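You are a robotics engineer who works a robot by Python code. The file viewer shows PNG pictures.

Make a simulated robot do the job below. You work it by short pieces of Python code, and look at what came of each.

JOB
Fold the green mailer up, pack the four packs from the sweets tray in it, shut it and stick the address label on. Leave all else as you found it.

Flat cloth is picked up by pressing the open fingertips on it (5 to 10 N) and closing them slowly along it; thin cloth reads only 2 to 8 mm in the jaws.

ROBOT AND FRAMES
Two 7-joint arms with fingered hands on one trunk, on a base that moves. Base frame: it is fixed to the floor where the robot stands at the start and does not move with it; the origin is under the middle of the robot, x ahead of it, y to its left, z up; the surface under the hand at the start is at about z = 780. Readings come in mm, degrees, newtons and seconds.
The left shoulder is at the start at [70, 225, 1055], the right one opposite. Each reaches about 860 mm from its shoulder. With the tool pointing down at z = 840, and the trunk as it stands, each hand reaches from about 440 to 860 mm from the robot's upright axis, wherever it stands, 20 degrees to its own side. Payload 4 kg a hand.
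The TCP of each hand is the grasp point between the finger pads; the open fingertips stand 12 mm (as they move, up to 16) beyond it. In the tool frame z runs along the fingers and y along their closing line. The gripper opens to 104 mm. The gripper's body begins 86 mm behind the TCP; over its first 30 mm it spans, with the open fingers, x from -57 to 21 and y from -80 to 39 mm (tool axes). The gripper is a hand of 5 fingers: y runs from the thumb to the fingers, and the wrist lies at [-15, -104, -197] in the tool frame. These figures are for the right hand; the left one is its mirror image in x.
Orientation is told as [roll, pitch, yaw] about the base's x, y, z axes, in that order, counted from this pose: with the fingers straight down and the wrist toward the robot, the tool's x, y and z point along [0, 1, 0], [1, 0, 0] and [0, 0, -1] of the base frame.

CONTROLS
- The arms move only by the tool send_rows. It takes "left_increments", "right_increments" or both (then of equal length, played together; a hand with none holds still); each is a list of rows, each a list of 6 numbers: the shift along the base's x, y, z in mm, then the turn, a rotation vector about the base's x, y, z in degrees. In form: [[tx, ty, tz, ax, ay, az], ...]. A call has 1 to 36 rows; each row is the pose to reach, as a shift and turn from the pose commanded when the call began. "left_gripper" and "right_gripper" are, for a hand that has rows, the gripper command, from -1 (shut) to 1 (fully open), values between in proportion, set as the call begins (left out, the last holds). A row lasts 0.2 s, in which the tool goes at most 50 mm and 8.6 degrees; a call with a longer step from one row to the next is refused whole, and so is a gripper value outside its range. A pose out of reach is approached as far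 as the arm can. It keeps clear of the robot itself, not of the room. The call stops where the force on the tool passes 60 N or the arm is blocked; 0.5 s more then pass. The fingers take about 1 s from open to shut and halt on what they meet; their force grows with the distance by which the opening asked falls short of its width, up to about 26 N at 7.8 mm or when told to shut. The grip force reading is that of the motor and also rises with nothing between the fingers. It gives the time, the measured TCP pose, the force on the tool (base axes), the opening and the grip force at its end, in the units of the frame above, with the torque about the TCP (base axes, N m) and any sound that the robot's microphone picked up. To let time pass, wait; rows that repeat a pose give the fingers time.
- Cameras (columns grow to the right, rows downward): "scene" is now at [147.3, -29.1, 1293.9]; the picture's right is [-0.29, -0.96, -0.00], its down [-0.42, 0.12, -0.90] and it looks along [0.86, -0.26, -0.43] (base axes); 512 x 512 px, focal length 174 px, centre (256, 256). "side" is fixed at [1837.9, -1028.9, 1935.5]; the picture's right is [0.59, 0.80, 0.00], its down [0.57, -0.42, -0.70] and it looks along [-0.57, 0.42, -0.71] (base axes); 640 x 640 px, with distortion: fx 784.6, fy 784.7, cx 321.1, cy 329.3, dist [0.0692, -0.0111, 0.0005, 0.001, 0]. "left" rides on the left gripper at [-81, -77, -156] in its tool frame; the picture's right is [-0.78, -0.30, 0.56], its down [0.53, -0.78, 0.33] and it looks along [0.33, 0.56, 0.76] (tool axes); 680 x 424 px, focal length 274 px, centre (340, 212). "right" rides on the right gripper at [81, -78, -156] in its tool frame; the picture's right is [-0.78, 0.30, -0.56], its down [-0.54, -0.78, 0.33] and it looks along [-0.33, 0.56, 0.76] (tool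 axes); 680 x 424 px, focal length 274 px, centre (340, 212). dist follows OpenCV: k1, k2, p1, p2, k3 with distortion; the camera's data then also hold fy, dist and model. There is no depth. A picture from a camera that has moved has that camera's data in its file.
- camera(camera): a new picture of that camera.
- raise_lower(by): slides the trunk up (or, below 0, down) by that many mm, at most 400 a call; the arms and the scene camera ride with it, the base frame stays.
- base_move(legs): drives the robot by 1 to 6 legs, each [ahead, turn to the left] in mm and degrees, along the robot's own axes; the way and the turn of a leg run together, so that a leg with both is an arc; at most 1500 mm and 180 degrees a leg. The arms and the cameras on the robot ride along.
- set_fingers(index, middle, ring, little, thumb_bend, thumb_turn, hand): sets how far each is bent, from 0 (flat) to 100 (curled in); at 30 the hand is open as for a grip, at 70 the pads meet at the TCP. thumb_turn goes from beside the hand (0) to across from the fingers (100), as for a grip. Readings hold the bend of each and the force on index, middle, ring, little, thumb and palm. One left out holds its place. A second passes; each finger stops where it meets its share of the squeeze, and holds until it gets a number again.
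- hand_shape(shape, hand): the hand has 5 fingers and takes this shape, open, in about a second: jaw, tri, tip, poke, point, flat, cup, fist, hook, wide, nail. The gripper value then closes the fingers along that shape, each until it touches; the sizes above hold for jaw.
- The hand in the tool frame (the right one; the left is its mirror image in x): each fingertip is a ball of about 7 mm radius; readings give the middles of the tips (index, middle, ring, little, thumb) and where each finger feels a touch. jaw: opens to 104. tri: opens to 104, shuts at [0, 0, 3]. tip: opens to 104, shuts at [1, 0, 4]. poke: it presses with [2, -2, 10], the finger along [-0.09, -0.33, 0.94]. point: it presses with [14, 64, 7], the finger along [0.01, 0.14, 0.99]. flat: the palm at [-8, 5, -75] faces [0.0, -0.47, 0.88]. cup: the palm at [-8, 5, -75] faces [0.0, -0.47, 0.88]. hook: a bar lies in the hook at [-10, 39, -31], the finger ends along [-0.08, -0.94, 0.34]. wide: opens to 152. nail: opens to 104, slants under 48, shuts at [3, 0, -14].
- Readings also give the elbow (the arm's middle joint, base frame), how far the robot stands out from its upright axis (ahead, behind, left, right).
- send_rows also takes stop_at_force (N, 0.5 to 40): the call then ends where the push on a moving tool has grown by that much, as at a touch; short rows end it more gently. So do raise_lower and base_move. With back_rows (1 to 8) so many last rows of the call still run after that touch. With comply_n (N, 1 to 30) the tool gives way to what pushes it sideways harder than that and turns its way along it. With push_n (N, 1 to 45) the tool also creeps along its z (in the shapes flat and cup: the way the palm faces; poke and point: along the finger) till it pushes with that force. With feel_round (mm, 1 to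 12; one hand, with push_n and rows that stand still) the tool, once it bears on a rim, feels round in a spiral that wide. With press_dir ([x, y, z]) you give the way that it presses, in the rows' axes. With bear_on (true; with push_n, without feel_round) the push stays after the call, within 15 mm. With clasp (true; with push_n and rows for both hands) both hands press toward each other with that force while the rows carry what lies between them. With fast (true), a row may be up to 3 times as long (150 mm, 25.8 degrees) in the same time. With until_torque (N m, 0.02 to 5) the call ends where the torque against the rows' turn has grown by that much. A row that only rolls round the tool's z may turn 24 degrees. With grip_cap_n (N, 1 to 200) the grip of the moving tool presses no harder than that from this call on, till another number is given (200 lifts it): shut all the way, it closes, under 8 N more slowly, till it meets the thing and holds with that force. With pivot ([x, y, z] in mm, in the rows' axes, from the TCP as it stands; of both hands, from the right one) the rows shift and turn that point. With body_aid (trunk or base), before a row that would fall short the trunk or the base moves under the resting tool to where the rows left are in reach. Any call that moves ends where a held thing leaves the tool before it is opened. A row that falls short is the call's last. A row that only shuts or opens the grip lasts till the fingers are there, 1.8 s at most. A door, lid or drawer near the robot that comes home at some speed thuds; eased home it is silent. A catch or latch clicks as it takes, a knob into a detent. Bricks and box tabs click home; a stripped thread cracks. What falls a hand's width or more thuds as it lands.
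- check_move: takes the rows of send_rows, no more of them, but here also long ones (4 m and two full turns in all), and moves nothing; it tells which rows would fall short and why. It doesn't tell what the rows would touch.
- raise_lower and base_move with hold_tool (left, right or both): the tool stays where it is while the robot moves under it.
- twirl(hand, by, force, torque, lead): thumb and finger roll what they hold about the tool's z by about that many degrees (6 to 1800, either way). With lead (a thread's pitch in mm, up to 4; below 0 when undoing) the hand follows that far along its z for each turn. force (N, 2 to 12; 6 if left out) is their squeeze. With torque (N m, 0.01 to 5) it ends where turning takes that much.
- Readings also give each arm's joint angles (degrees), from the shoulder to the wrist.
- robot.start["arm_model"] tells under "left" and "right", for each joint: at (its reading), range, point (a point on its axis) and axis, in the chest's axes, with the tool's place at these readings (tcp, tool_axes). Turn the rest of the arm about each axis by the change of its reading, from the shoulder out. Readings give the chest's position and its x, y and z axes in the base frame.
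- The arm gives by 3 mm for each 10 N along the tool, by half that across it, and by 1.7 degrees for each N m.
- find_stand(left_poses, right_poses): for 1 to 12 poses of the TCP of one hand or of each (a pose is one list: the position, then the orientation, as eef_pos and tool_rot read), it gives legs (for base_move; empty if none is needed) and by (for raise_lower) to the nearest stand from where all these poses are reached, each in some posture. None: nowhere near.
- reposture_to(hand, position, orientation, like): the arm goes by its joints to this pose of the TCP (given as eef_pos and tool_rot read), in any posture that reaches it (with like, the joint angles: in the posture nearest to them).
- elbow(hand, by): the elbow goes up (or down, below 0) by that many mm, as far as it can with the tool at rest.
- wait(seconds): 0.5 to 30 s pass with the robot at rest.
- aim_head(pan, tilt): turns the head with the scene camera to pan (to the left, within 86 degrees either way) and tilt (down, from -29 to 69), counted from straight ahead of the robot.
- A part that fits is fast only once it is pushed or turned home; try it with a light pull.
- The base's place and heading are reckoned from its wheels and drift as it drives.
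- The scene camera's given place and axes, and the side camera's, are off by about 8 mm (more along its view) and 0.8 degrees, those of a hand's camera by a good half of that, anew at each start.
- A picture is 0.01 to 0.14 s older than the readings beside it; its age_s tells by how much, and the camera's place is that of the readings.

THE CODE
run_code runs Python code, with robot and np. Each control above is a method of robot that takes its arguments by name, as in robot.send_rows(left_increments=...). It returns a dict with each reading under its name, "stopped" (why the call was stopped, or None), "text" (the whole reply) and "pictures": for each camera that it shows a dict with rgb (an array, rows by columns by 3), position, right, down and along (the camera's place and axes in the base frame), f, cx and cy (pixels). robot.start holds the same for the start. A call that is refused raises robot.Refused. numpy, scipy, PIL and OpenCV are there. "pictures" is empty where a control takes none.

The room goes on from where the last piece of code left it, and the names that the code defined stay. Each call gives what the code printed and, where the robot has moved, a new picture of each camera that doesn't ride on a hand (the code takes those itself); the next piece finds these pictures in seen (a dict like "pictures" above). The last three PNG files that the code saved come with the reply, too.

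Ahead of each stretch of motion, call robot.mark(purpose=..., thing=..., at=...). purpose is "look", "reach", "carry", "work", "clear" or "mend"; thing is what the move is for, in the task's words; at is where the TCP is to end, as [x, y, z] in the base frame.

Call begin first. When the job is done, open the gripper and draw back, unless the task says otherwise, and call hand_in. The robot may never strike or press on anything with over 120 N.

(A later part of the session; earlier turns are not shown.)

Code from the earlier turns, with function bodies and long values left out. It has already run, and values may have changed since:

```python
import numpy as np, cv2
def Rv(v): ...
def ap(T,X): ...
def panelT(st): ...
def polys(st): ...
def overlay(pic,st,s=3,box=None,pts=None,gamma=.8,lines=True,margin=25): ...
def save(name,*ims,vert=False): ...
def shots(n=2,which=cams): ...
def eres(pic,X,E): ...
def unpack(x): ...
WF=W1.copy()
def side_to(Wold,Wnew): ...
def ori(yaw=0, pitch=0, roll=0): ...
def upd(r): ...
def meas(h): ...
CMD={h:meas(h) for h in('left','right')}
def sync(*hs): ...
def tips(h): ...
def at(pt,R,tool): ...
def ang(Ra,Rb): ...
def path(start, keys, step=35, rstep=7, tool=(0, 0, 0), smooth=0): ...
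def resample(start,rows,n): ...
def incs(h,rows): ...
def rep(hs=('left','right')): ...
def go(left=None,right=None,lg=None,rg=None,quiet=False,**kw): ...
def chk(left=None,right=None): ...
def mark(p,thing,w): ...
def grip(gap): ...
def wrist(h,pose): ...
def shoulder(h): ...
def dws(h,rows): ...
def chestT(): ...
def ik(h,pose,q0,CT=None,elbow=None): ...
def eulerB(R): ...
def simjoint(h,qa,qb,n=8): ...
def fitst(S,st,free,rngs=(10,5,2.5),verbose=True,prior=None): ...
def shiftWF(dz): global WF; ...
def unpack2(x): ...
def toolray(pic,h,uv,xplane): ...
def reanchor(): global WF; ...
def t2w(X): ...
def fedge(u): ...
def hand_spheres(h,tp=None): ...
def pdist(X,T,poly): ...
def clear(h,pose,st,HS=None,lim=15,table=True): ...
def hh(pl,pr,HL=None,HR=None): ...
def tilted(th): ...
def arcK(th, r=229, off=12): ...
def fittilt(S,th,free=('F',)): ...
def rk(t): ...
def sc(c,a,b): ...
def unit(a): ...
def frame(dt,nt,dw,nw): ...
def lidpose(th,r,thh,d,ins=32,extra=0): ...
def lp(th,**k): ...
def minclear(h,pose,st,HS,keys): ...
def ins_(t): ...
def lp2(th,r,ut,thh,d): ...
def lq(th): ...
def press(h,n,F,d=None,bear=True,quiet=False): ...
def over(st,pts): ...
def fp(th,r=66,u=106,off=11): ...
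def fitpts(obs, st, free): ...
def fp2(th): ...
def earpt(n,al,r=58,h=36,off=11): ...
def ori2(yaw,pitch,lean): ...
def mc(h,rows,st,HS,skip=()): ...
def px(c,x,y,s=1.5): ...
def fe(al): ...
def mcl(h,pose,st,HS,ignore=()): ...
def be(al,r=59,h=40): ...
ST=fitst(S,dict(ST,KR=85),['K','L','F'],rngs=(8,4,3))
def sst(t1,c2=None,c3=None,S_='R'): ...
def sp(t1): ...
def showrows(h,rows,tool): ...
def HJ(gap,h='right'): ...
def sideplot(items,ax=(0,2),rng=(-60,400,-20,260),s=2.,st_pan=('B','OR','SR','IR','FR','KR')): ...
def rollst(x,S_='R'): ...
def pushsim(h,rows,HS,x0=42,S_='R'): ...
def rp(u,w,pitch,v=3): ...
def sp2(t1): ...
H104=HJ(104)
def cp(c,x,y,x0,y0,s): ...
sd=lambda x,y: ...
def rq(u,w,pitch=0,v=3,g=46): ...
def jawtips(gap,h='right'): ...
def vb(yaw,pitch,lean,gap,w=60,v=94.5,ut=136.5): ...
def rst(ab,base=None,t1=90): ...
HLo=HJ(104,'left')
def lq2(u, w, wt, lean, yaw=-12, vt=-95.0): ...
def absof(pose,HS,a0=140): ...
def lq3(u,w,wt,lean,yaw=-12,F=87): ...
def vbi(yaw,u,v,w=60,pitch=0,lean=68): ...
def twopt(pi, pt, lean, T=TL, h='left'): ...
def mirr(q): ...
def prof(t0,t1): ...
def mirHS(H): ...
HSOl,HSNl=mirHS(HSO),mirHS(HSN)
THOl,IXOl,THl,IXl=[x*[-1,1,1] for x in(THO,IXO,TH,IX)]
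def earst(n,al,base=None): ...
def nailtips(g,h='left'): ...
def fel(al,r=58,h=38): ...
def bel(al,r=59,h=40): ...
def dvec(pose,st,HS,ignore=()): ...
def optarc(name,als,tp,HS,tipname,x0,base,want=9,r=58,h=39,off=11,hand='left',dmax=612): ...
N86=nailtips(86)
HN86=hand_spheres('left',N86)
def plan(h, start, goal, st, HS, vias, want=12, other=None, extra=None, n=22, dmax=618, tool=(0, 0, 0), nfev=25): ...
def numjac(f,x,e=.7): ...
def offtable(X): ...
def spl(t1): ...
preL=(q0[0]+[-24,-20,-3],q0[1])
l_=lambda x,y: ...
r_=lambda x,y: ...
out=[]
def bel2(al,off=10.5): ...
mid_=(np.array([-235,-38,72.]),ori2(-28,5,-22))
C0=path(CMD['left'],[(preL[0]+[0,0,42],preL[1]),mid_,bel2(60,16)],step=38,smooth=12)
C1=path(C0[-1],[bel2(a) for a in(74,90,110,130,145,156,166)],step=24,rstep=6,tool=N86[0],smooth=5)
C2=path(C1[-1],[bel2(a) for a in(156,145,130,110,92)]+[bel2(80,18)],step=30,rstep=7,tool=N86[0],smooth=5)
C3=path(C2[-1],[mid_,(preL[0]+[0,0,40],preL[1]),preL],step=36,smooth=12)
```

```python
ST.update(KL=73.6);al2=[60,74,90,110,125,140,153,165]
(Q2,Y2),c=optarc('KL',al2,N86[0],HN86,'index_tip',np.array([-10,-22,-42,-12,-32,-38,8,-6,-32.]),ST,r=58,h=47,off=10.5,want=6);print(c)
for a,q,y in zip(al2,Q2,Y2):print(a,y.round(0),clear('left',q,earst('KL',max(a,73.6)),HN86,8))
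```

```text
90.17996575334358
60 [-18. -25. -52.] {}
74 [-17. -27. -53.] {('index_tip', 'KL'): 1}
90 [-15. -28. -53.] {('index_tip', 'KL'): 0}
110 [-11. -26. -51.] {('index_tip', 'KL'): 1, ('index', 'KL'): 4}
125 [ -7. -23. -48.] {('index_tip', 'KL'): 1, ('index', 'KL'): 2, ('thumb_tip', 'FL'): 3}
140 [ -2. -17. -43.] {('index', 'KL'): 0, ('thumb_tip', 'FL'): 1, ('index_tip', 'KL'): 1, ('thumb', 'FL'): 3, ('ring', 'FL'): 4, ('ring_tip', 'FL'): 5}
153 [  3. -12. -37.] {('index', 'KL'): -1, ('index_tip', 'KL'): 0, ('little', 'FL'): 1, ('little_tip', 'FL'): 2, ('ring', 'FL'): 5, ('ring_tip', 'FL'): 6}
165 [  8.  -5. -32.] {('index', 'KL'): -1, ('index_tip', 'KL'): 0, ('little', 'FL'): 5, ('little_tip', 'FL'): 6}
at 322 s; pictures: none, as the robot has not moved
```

```python
mid_=(np.array([-238,-34,72.]),ori2(-30,3,-27))
C0=path(CMD['left'],[(preL[0]+[0,0,42],preL[1]),mid_,Q2[0]],step=38,smooth=12)
C1=path(C0[-1],Q2[1:],step=24,rstep=6,tool=N86[0],smooth=5)
C2=path(C1[-1],Q2[2:-1][::-1]+[(Q2[1][0]+[-6,-3,0],Q2[1][1])],step=30,rstep=7,tool=N86[0],smooth=5)
C3=path(C2[-1],[mid_,(preL[0]+[0,0,40],preL[1]),preL],step=36,smooth=12)
cl_=[mcl('left',q,ST,HSNl if i<2 else HN86)[0] for i,q in enumerate(C0)]+[mcl('left',q,earst('KL',88),HSNl if i>1 else HN86)[0] for i,q in enumerate(C3)];print(cl_);assert min(cl_)>4
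mark('mend','mailer back left ear',C1[-1][0])
go(left=C0+C1,lg=grip(86));print(tips('left').round(0))
S1_=shots(1,('right',))
mark('reach','mailer left side wall',preL[0])
go(left=C2,quiet=True);go(left=C3,lg=grip(40))
S=shots(2)
st=fitst({c:S[c] for c in('side','right','left')},earst('KL',86),['FL','KL'],rngs=(10,5,3))
save('a.png',overlay(S['left'],st,4,[290,10,480,180],gamma=.7),overlay(S['right'],st,4,[320,0,510,150],gamma=.6))
save('b.png',overlay(S1_['right'],earst('KL',165),3,[250,0,550,250],gamma=.6))
```

```text
[18.3, 29.8, 17.9, 26.0, 35.8, 46.1, 55.7, 47.8, 38.7, 30.5, 22.3, 13.8, 31.2, 41.2, 48.8, 57.3, 66.4, 65.9, 56.5, 47.0, 37.4, 28.6, 17.5, 6.0]
t 326.9 stopped: None
  ! left_touch: [[-3.8, 48.1, 5.2], -, -, -, [-4.4, -51.2, 7.8]]
  ! right_touch: [-, [-8.1, 62.0, 11.4], -, -, -]
  ! left joints allow a turn about the tool's z of: [20.0, -140.0]
  left tcp [-67.8   7.9  56.4] err [-0.7 -1.  -0.5] 0.4 F [-0.4  0.  -0.4] gap 84.8 fing [0.5, 0.0, 0.0, 0.0, 0.3, 0.0] q [31, 46, -54, 106, 46, -45, 57]
[[ -69.   49.   49.]
 [-101.    3.   94.]
 [-119.   -1.   92.]
 [-131.   -4.   91.]
 [ -61.  -36.   56.]]
t 332.5 stopped: None
  ! right_touch: [-, [-8.6, 62.3, 10.0], -, -, -]
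  ! left joints allow a turn about the tool's z of: [110.0, -80.0]
  left tcp [-277.7  -59.2   -9.3] err [ 0.3  0.7 -0.2] 0.3 F [-0.1 -0.3  0.1] gap 40.5 fing [0.0, 0.1, 0.1, 0.0, 0.0, 0.0] q [2, 50, -19, 74, 134, -52, -103]
{'side': 106, 'right': 29, 'left': 28} med 0.48 {'FL': (87.7, 2.9), 'KL': (82.4, 2.2)}
at 335 s; pictures: scene, side, a.png, b.png
```

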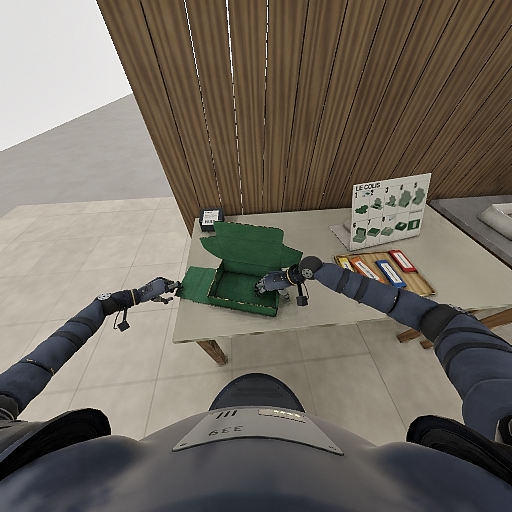

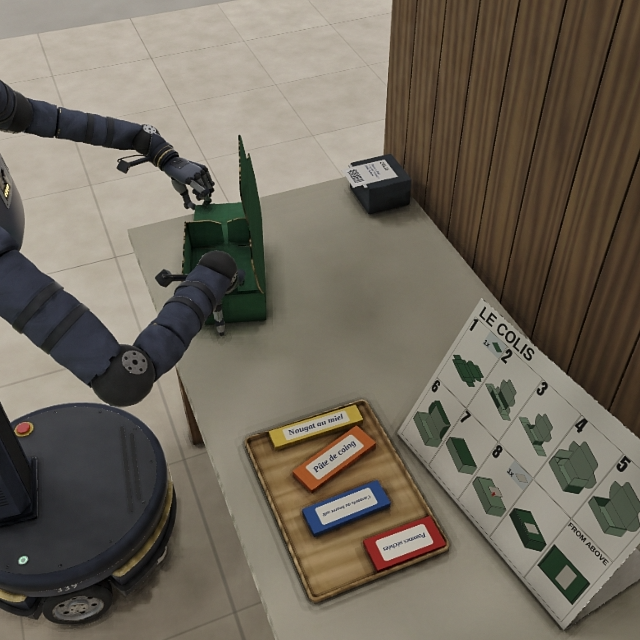

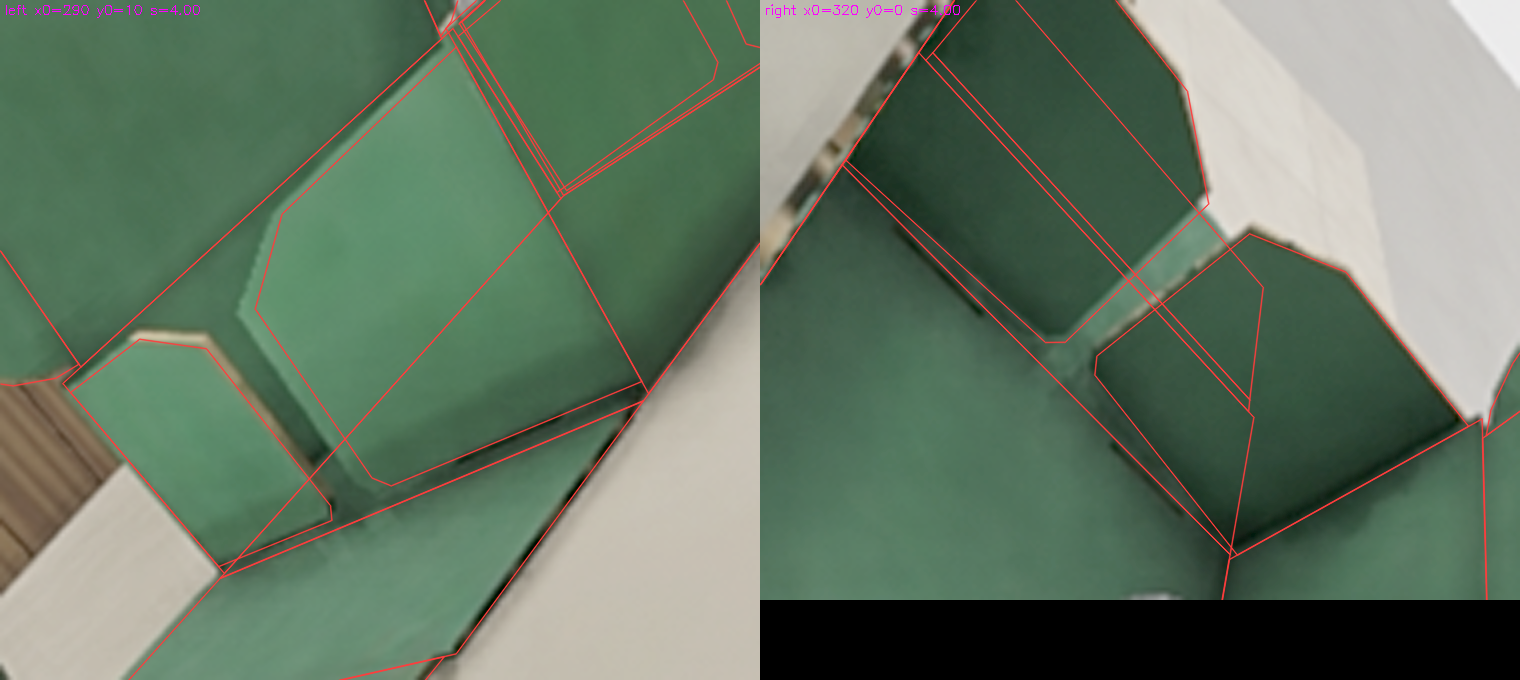

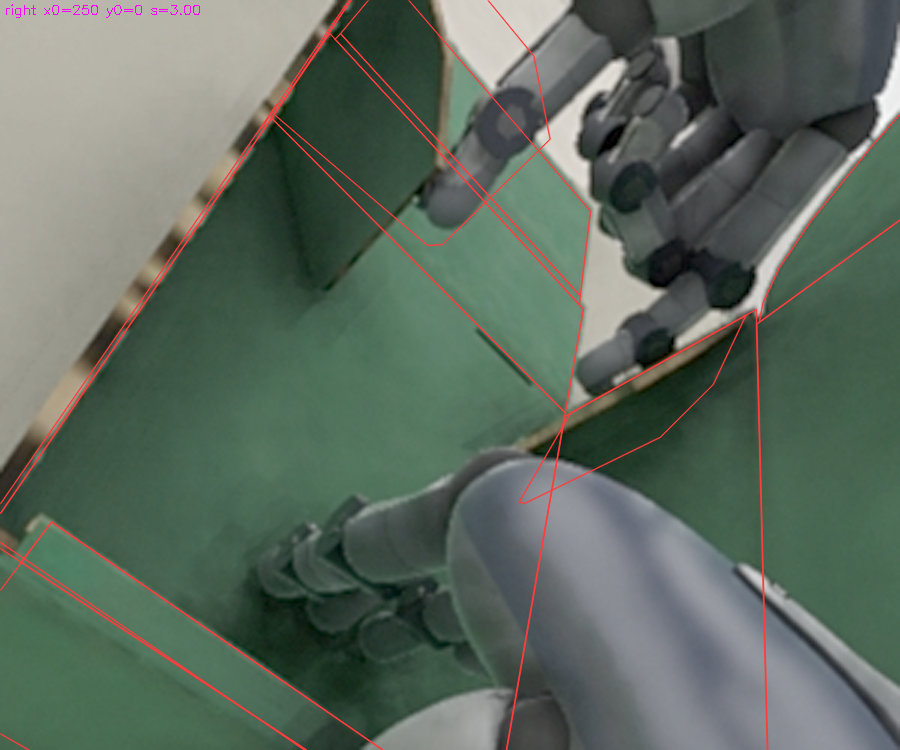

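```python
ST.update(FL=86.,KL=83.)
arcL=path(CMD['left'],[(spl(0)[0]+[0,0,-2],spl(0)[1])]+[spl(t) for t in(4,10,20,30,40,50,60,70,78)],step=17,tool=THl,smooth=2)
mark('work','mailer left side wall',arcL[-1][0])
go(left=arcL)
S=shots(2)
st=fitst({c:S[c] for c in('scene','side','right')},dict(sst(78,S_='L'),FL=88,KL=88),['OL','IL','F','K'],rngs=(8,4))
save('a.png',overlay(S['scene'],st,700),overlay(S['side'],st,700))
save('b.png',overlay(S['left'],st,1.4,[0,0,680,424],gamma=.7),overlay(S['right'],st,1.4,[0,0,680,424],gamma=.7))
```

```text
t 338.8 stopped: None
  ! left_touch: [-, -, -, -, [-5.6, -26.9, -12.5]]
  ! right_touch: [-, [-8.9, 57.5, 11.8], -, -, [6.5, -32.8, -60.7]]
  ! left joints allow a turn about the tool's z of: [160.0, -120.0]
  left tcp [-137.3  -42.4  137.3] err [-7.  -2.2 -0.6] 0.5 F [-18.9  -3.1   1.4] gap 44.4 fing [0.1, 0.0, 0.0, 0.0, 17.9, 0.0] q [36, 58, -45, 108, 95, -57, -44]
{'scene': 61, 'side': 86, 'right': 1} med 1.66 {'OL': (87.6, 1.7), 'IL': (-30.1, 4.9), 'F': (88.6, 0.5), 'K': (86.3, 0.1)}
at 341 s; pictures: scene, side, a.png, b.png
```

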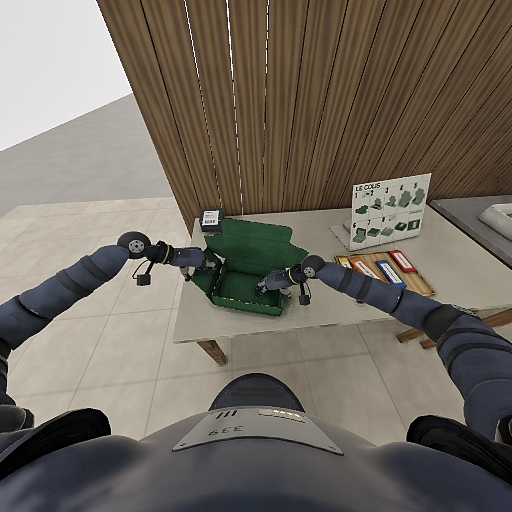

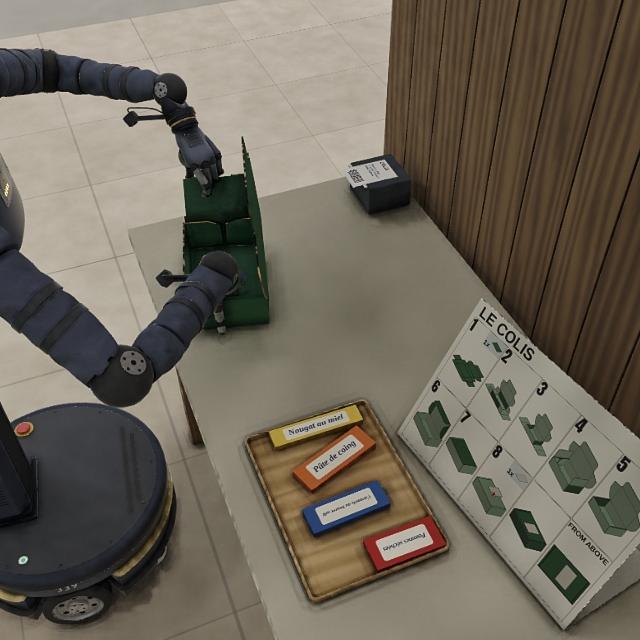

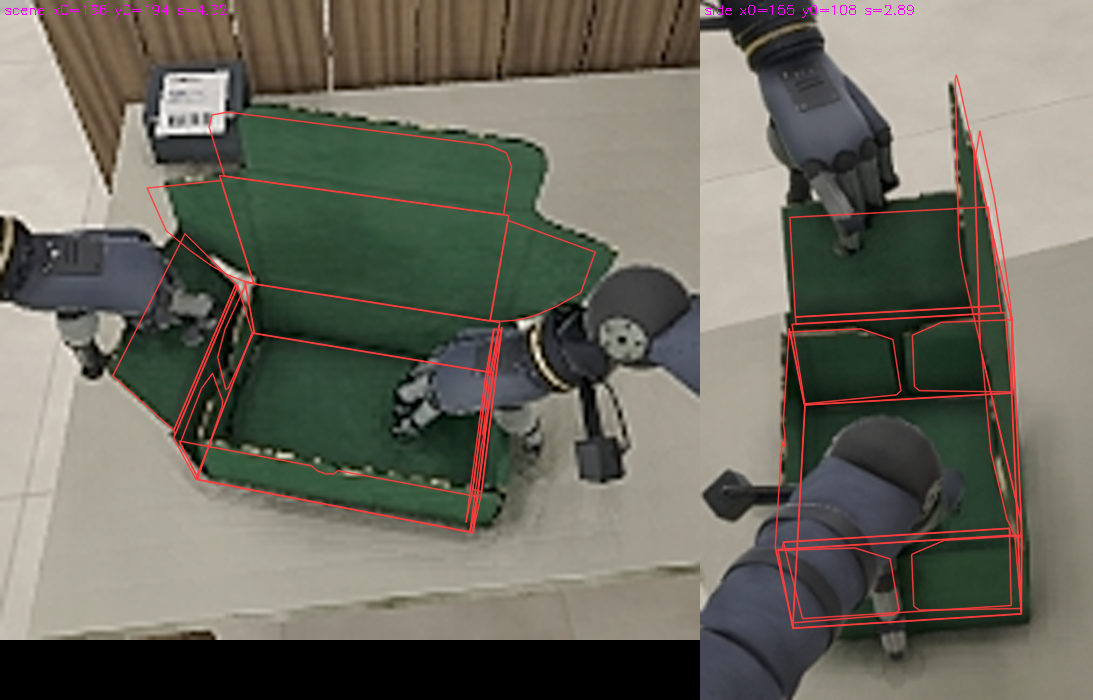

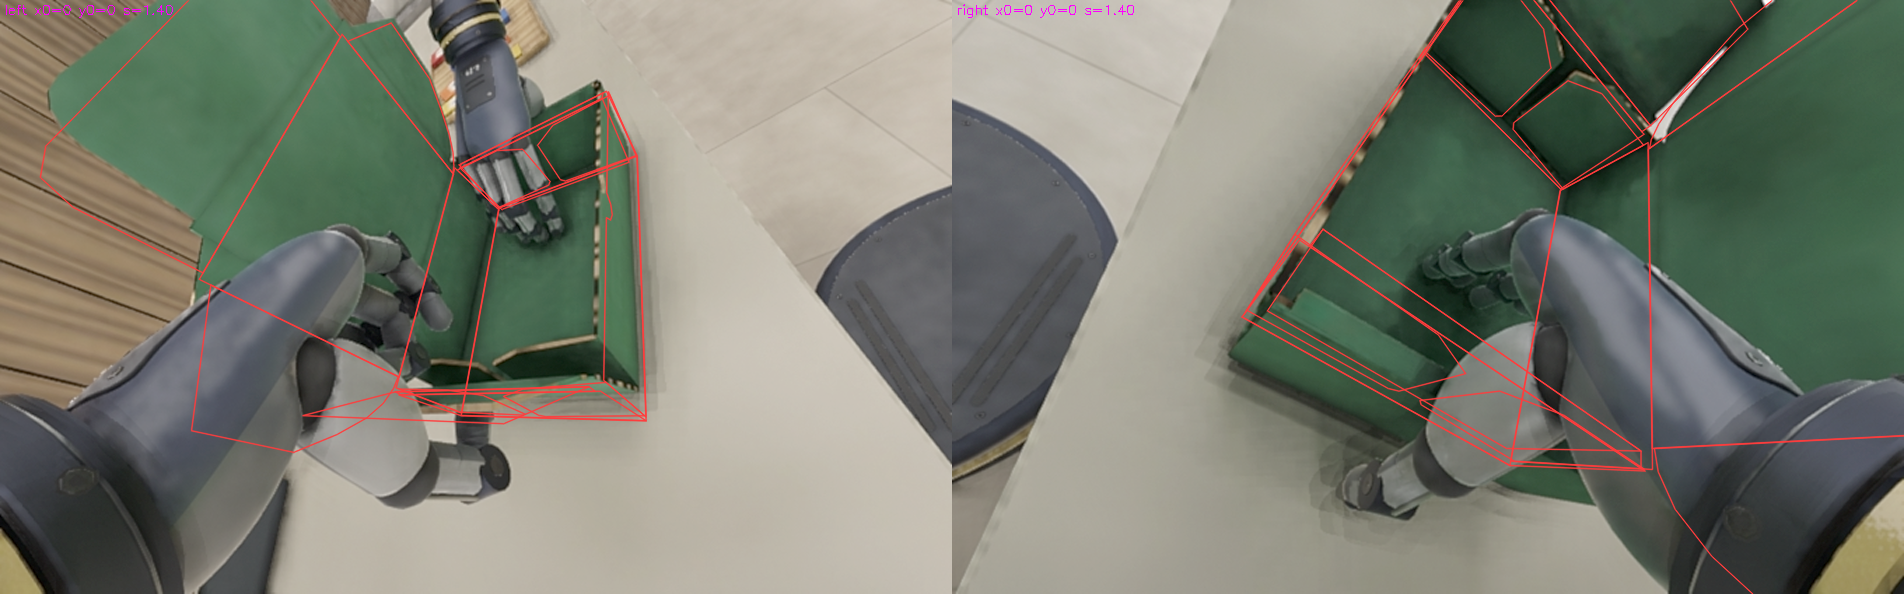

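```python
st=fitst({c:S[c] for c in('scene','side')},dict(sst(70,S_='L'),FL=88,KL=88,u=12,ry=3,w=8),['u','v','w','yaw','ry','OL','K'],rngs=(12,8,4))
print({k:v.round(0).tolist() for k,v in polys(st).items() if k in('B','IL','DL')})
save('a.png',overlay(S['scene'],st,800),overlay(S['side'],st,800))
save('b.png',overlay(S['scene'],st,10,[170,220,250,300],lines=False,gamma=.6),overlay(S['right'],st,5,[420,0,640,150],gamma=.6,lines=False))
```

```text
{'scene': 75, 'side': 84} med 0.6 {'u': (14.3, 1.2), 'v': (2.2, 0.6), 'w': (11.1, 0.8), 'yaw': (2.6, 0.3), 'ry': (2.7, 0.4), 'OL': (66.9, 1.2), 'K': (86.7, 0.2)}
{'B': [[-107.0, -85.0, 17.0], [143.0, -74.0, 5.0], [136.0, 90.0, 5.0], [-115.0, 78.0, 17.0]], 'DL': [[-100.0, 84.0, 95.0], [-110.0, 83.0, 97.0], [-123.0, 82.0, 104.0], [-137.0, 80.0, 117.0], [-151.0, 76.0, 138.0], [-166.0, 73.0, 166.0], [-163.0, 66.0, 225.0], [-92.0, 66.0, 245.0]], 'IL': [[-136.0, -83.0, 96.0], [-150.0, -80.0, 171.0], [-157.0, 70.0, 171.0], [-143.0, 74.0, 96.0]]}
at 341 s; pictures: a.png, b.png
```

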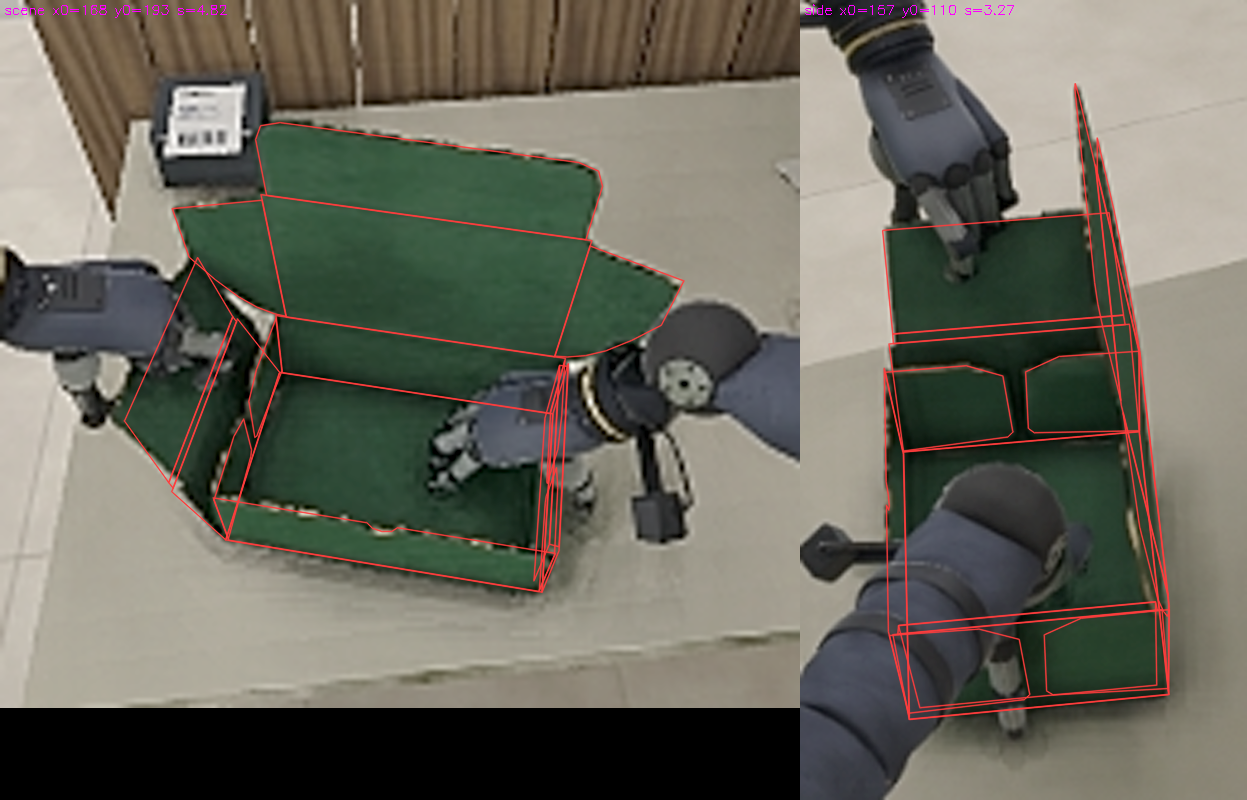

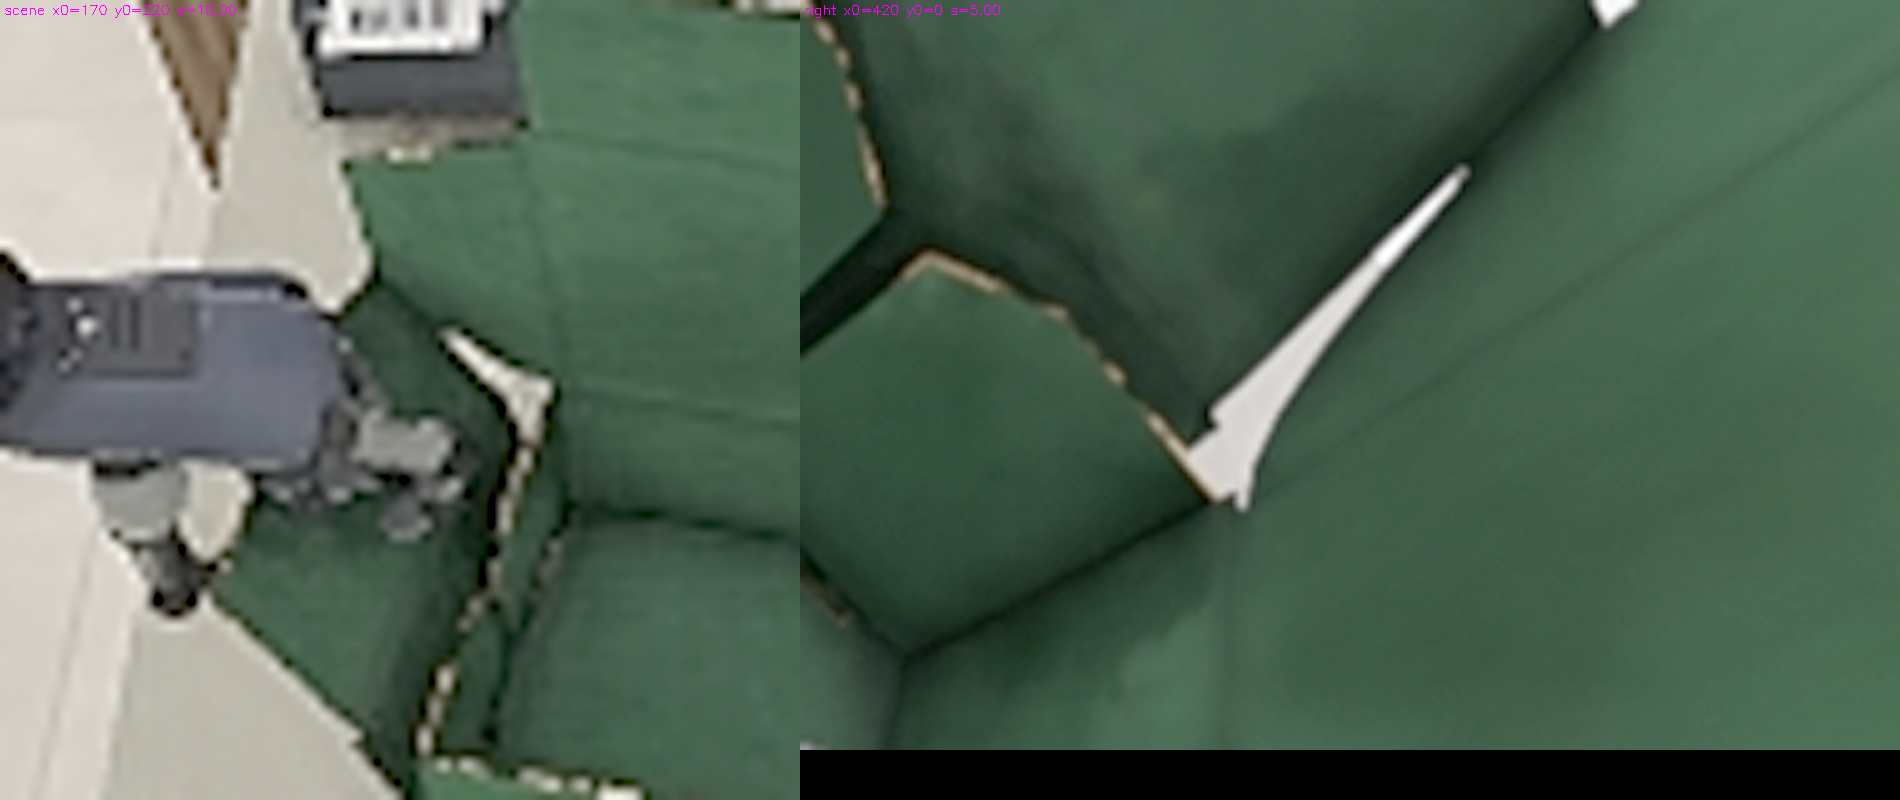

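```python
def spl2(t1,du=9):
    st=sst(t1,S_='L');pt=ap(panelT(st)['IL'],[-np.interp(t1,[30,70],[277,272]),np.interp(t1,[30,70],[-48,-55]),-11.5])+[du,0,0]
    return at(pt,ori(-np.interp(t1,[30,70],[76,62]),np.interp(t1,[30,70],[22,12])),THl)
openL=(np.array([-322,-26,100.]),ori(-76,22))
Bk=path(CMD['left'],[spl2(t) for t in(62,52,42,34)]+[(np.array([-266,-36,104.]),ori(-76,22)),openL],step=26,smooth=6)
stf=dict(sst(35,S_='L'),u=9);print([mcl('left',q,stf,HSNl)[0] for q in Bk],mcl('left',openL,stf,HLo),dws('left',Bk))
mark('mend','mailer left side wall',openL[0])
go(left=Bk);rep(('right',))
S=shots(2)
st=fitst({c:S[c] for c in('scene','side','right')},dict(sst(35,0,0,S_='L'),FL=86,KL=84,u=10,yaw=2),['u','v','yaw','OL','K','F'],rngs=(10,6,3))
st=fitst(S,st,['u','v','yaw','OL','K','F','L'],rngs=(4,2.5))
save('a.png',overlay(S['scene'],st,800),overlay(S['side'],st,800))
save('b.png',overlay(S['left'],st,1.4,[0,0,680,424],gamma=.7),overlay(S['right'],st,1.4,[0,0,680,424],gamma=.7))
```

```text
[43.3, 19.9, 1.2, -2.0, 7.6, 9.7, 18.2, 33.5, 48.7] (22.0, 'index_tip', 'IL') [425 448 475 503 519 532 548 566 584]
t 344.0 stopped: None
  ! right_touch: [-, [-7.8, 60.1, 12.2], -, -, [8.4, -32.4, -61.2]]
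  ! left joints allow a turn about the tool's z of: [80.0, -70.0]
  left tcp [-321.6  -24.9   99.4] err [ 0.4  1.1 -0.6] 0.3 F [ 0.7 -0.3 -0.3] gap 40.3 fing [0.0, 0.1, 0.1, 0.0, 0.1, 0.0] q [40, 52, -37, 56, 120, -90, -99]
t 344.0 stopped: None
  ! right_touch: [-, [-7.8, 60.1, 12.2], -, -, [8.4, -32.4, -61.2]]
  ! left joints allow a turn about the tool's z of: [80.0, -70.0]
  right tcp [108.7  -8.8  17.1] err [2.  2.2 8. ] 1.1 F [ 5.   0.9 15.3] gap 92.5 fing [0.0, 9.7, 0.0, 0.0, 5.0, 0.0] q [46, 37, -71, 98, 70, -53, -28]
{'scene': 104, 'side': 82, 'right': 24} med 0.38 {'u': (8.9, 0.5), 'v': (1.6, 0.7), 'yaw': (1.9, 0.2), 'OL': (38.3, 0.6), 'K': (86.8, 0.2), 'F': (89.1, 0.6)}
{'side': 89, 'scene': 103, 'left': 88, 'right': 22} med 0.31 {'u': (8.4, 0.4), 'v': (2.8, 0.5), 'yaw': (1.8, 0.1), 'OL': (37.1, 0.3), 'K': (88.2, 0.4), 'F': (88.2, 0.6), 'L': (8.3, 0.4)}
at 347 s; pictures: scene, side, a.png, b.png
```

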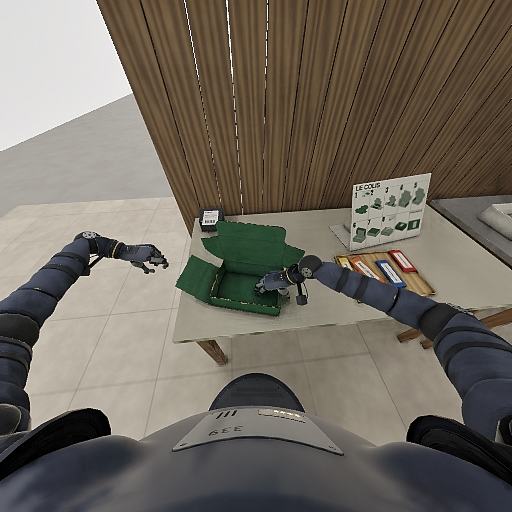

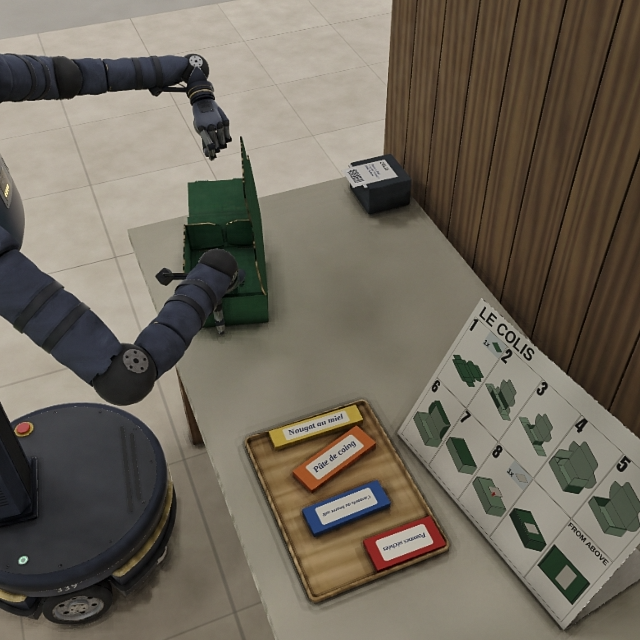

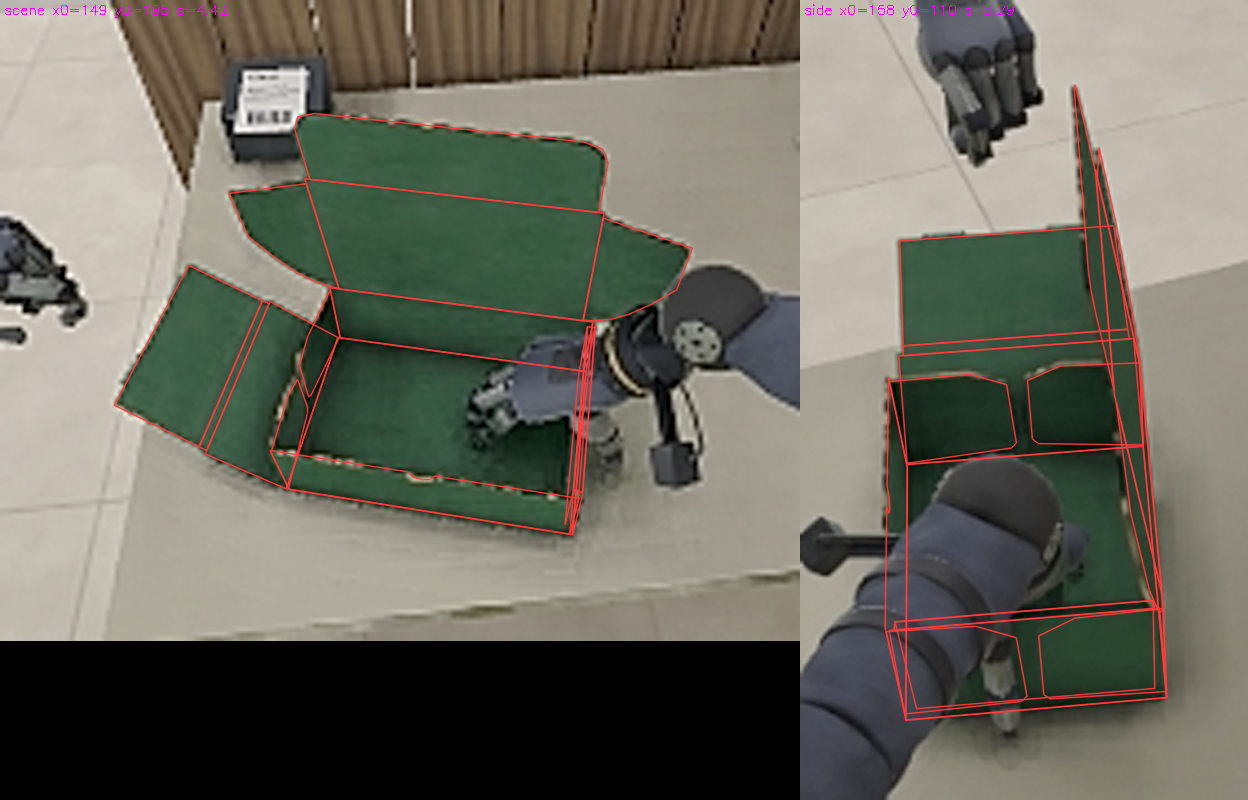

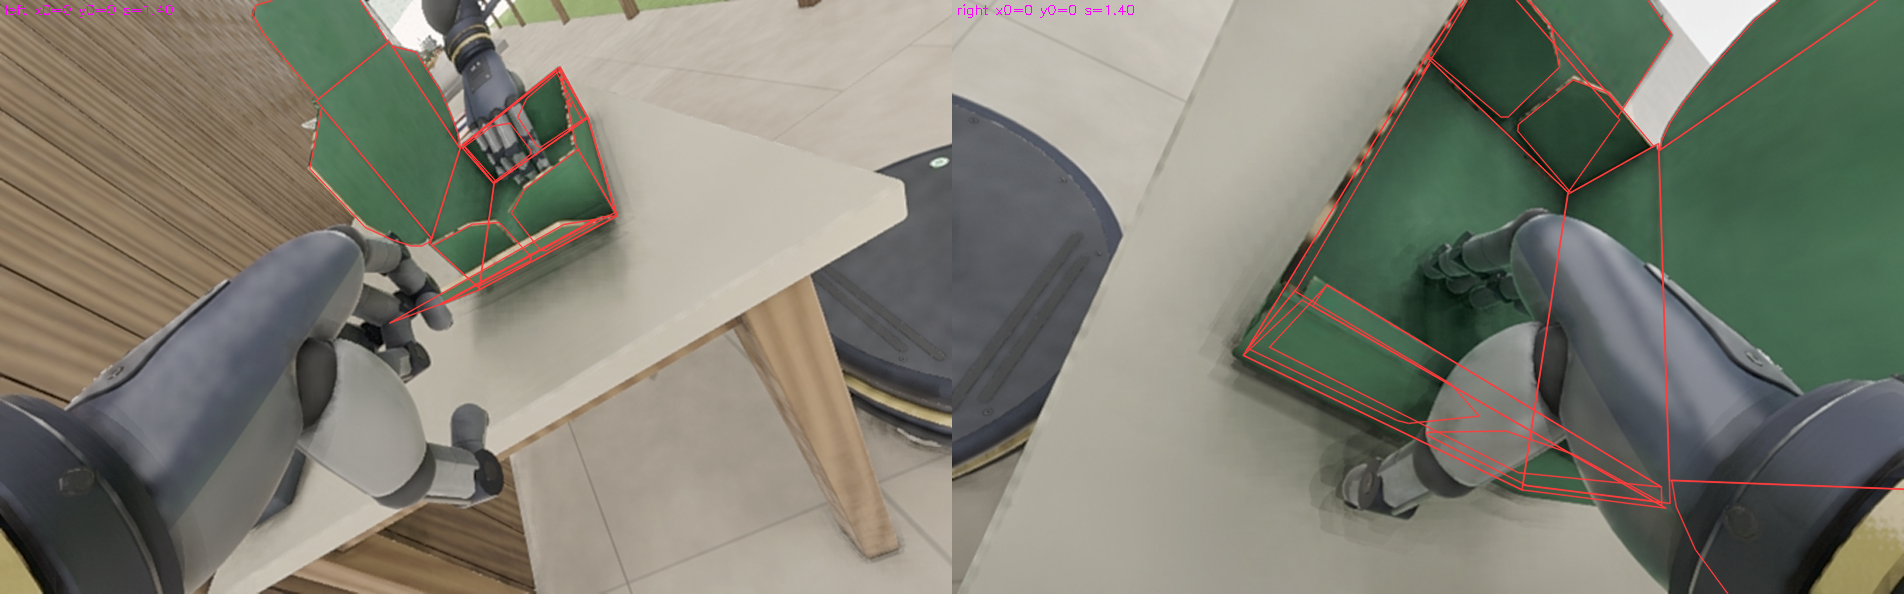

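```python
ST.update(u=8.6,v=2.3,yaw=1.8,K=87.6,L=9,F=88.4,FL=86,KL=85);reanchor()
sync('left');CMD['right']=(meas('right')[0]+[0,0,-6],meas('right')[1])
PRh=at([54,16,11],ori(90,-3,10),jawtips(104)[1])
print(clear('right',PRh,ST,H104),(PRh[0]+jawtips(104)@PRh[1].T).round(0))
RP=path(CMD['right'],[(CMD['right'][0]+[4,0,14],CMD['right'][1]),(PRh[0]+[0,0,4],PRh[1])],step=8,rstep=3,smooth=3)
mark('mend','hold the mailer down and the lid back',PRh[0])
go(right=RP);print(tips('right').round(0))
press('right',5,16)
upd(robot.hand_shape(shape='jaw',hand='left'))
S=shots(2)
st=fitst({c:S[c] for c in('scene','side','right')},dict(sst(37,0,0,S_='L'),K=86,L=5),['u','v','yaw','K','L'],rngs=(10,6,3))
st=fitst(S,st,['u','v','yaw','OL','K','F','L','DR'],rngs=(4,2.5))
print(polys(st)['DL'].round(0).tolist())
save('a.png',overlay(S['scene'],st,800),overlay(S['side'],st,800))
save('b.png',overlay(S['left'],st,1.4,[0,0,680,424],gamma=.7),overlay(S['right'],st,1.4,[0,0,680,424],gamma=.7))
```

```text
{('wrist', 'DR'): -25, ('palm', 'DR'): -7, ('palm', 'L'): -2, ('middle_tip', 'B'): 1, ('ring_tip', 'B'): 2, ('little', 'L'): 4, ('middle_tip', 'table'): 4, ('index_tip', 'B'): 5, ('ring_tip', 'table'): 5, ('palm', 'K'): 7, ('index_tip', 'table'): 8, ('little', 'K'): 9, ('palm', 'SR'): 10, ('palm', 'IR'): 11, ('thumb_tip', 'table'): 14} [[ 54.  -1.  15.]
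 [ 54.  16.  11.]
 [ 53.  33.  12.]
 [ 55.  52.  28.]
 [173.   7.  21.]]
t 348.7 stopped: None
  ! right joints allow a turn about the tool's z of: [200.0, -130.0]
  right tcp [112.2   6.1  20.8] err [-0.5 -0.3 -3.1] 0.9 F [ 0.2 -0.2 -0.1] gap 101.2 fing [0.0, 0.0, 0.1, 0.0, 0.1, 0.0] q [49, 33, -69, 85, 86, -63, -40]
[[ 53.  -1.  15.]
 [ 54.  16.  11.]
 [ 53.  33.  11.]
 [ 54.  50.  27.]
 [171.   7.  23.]]
t 350.2 stopped: None
  ! left_mean force: [-0.12, -0.12, -0.06]
  ! right_mean force: [2.01, -1.34, 12.43]
  ! right_touch: [-, [-14.3, 59.9, 11.9], -, -, -]
  ! right joints allow a turn about the tool's z of: [130.0, -130.0]
  right tcp [111.    6.2  18.3] err [0. 0. 0.] 0.0 F [ 4.9 -0.5 17.2] gap 98.5 fing [0.0, 17.0, 0.0, 0.1, 0.1, 0.0] q [48, 33, -68, 85, 87, -61, -42]
{'scene': 106, 'side': 59, 'right': 21} med 0.35 {'u': (3.6, 0.5), 'v': (5.2, 0.4), 'yaw': (2.9, 0.1), 'K': (86.7, 0.4), 'L': (7.6, 0.6)}
{'side': 58, 'scene': 106, 'left': 83, 'right': 18} med 0.35 {'u': (3.4, 0.4), 'v': (6.3, 0.5), 'yaw': (3.1, 0.1), 'OL': (36.4, 0.4), 'K': (87.2, 0.5), 'F': (88.4, 0.6), 'L': (7.4, 0.6), 'DR': (-2.3, 1.0)}
[[-115.0, 86.0, 82.0], [-125.0, 85.0, 83.0], [-139.0, 84.0, 90.0], [-153.0, 82.0, 102.0], [-169.0, 79.0, 123.0], [-185.0, 76.0, 150.0], [-184.0, 72.0, 208.0], [-114.0, 74.0, 232.0]]
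at 354 s; pictures: scene, side, a.png, b.png
```

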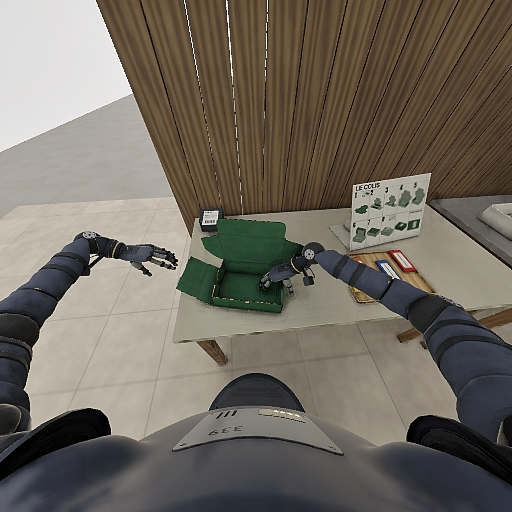

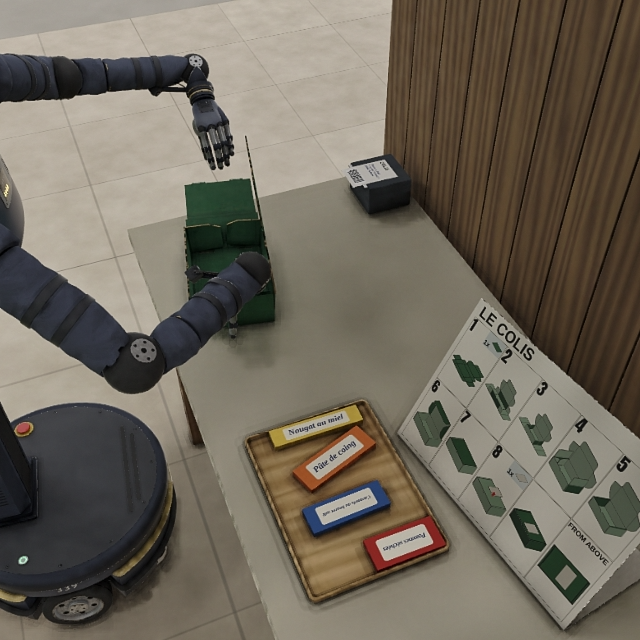

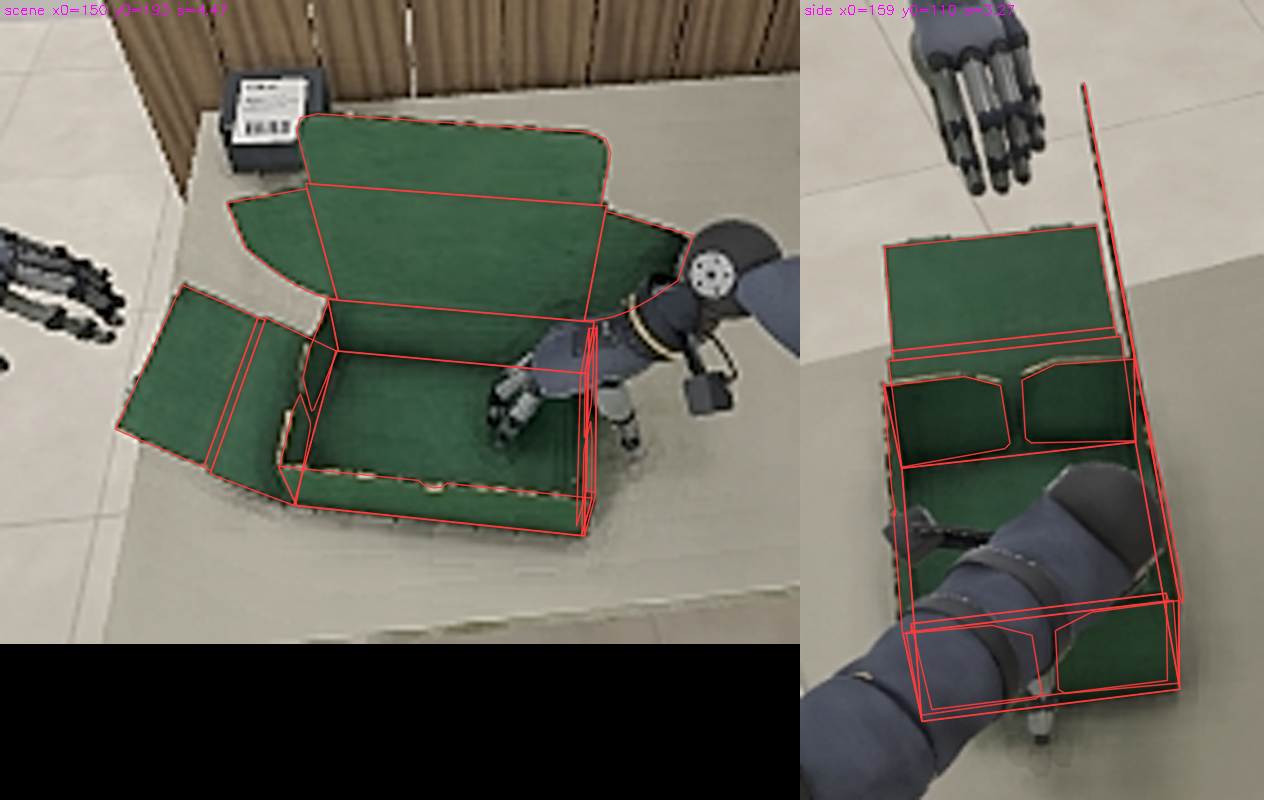

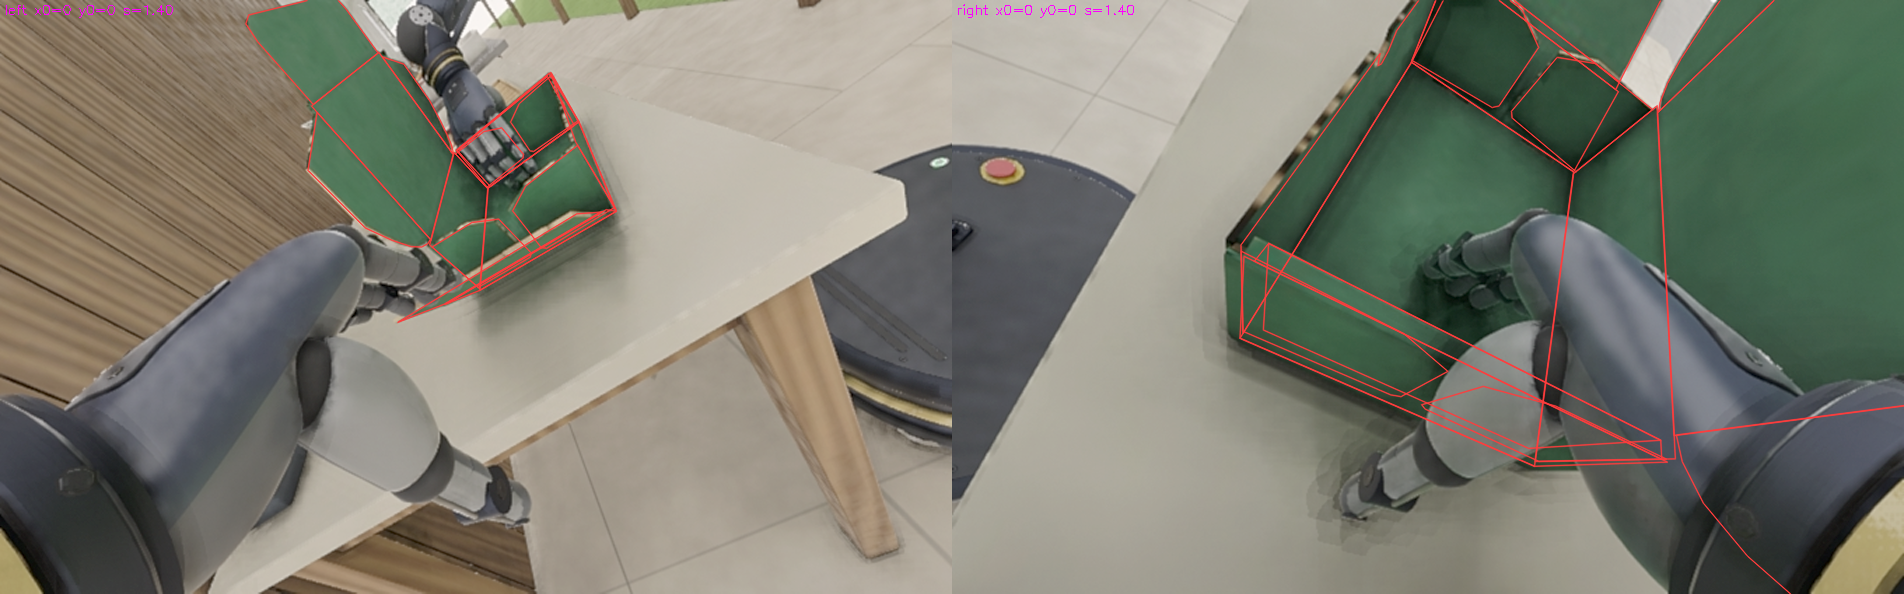

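```python
ST.update(u=3.5,v=5.8,yaw=3.0,K=87,L=7.5);reanchor()
p0,Rc=CMD['right'];mid=p0+Rc@jawtips(104)[1]
rows=[at(mid,Rv([-a,0,0])@Rc,jawtips(104)[1]) for a in(1.5,3,4.5,4.5)]
print(wrist('right',rows[-1])-wrist('right',CMD['right']))
go(right=rows,push_n=16,press_dir=(WF[:3,:3]@[0,0,-1.]).round(4).tolist(),bear_on=True)
CMD['right']=(meas('right')[0]+[0,0,-6],rows[-1][1])
S=shots(2)
st=fitst(S,dict(sst(36.5,0,0,S_='L'),K=86,L=4,DR=-4),['u','v','yaw','K','L','DR'],rngs=(6,4,2.5))
print(ap(np.linalg.inv(panelT(st)['B']),polys(st)['DL']).round(1).tolist())
save('a.png',overlay(S['scene'],st,800),overlay(S['side'],st,800))
```

```text
[ 0.         16.01463514 -3.16361054]
t 356.9 stopped: None
  ! right_touch: [-, [-15.6, 64.2, 10.5], -, -, -]
  ! right joints allow a turn about the tool's z of: [210.0, -90.0]
  right tcp [106.5  -3.5  19.5] err [0. 0. 0.] 0.0 F [ 2.5  0.2 15.4] gap 98.7 fing [0.0, 16.0, 0.0, 0.0, 0.0, 0.0] q [49, 31, -68, 80, 91, -65, -43]
{'side': 95, 'scene': 95, 'left': 106, 'right': 14} med 0.34 {'u': (-1.4, 0.4), 'v': (1.6, 0.3), 'yaw': (0.3, 0.1), 'K': (86.5, 0.4), 'L': (5.4, 0.5), 'DR': (-4.2, 1.1)}
[[-114.0, 86.8, 78.9], [-124.0, 86.7, 80.4], [-138.0, 86.5, 86.8], [-152.0, 86.1, 98.8], [-168.0, 85.5, 119.8], [-184.0, 84.6, 146.8], [-184.0, 82.7, 205.8], [-114.0, 81.9, 229.8]]
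at 359 s; pictures: scene, side, a.png
```

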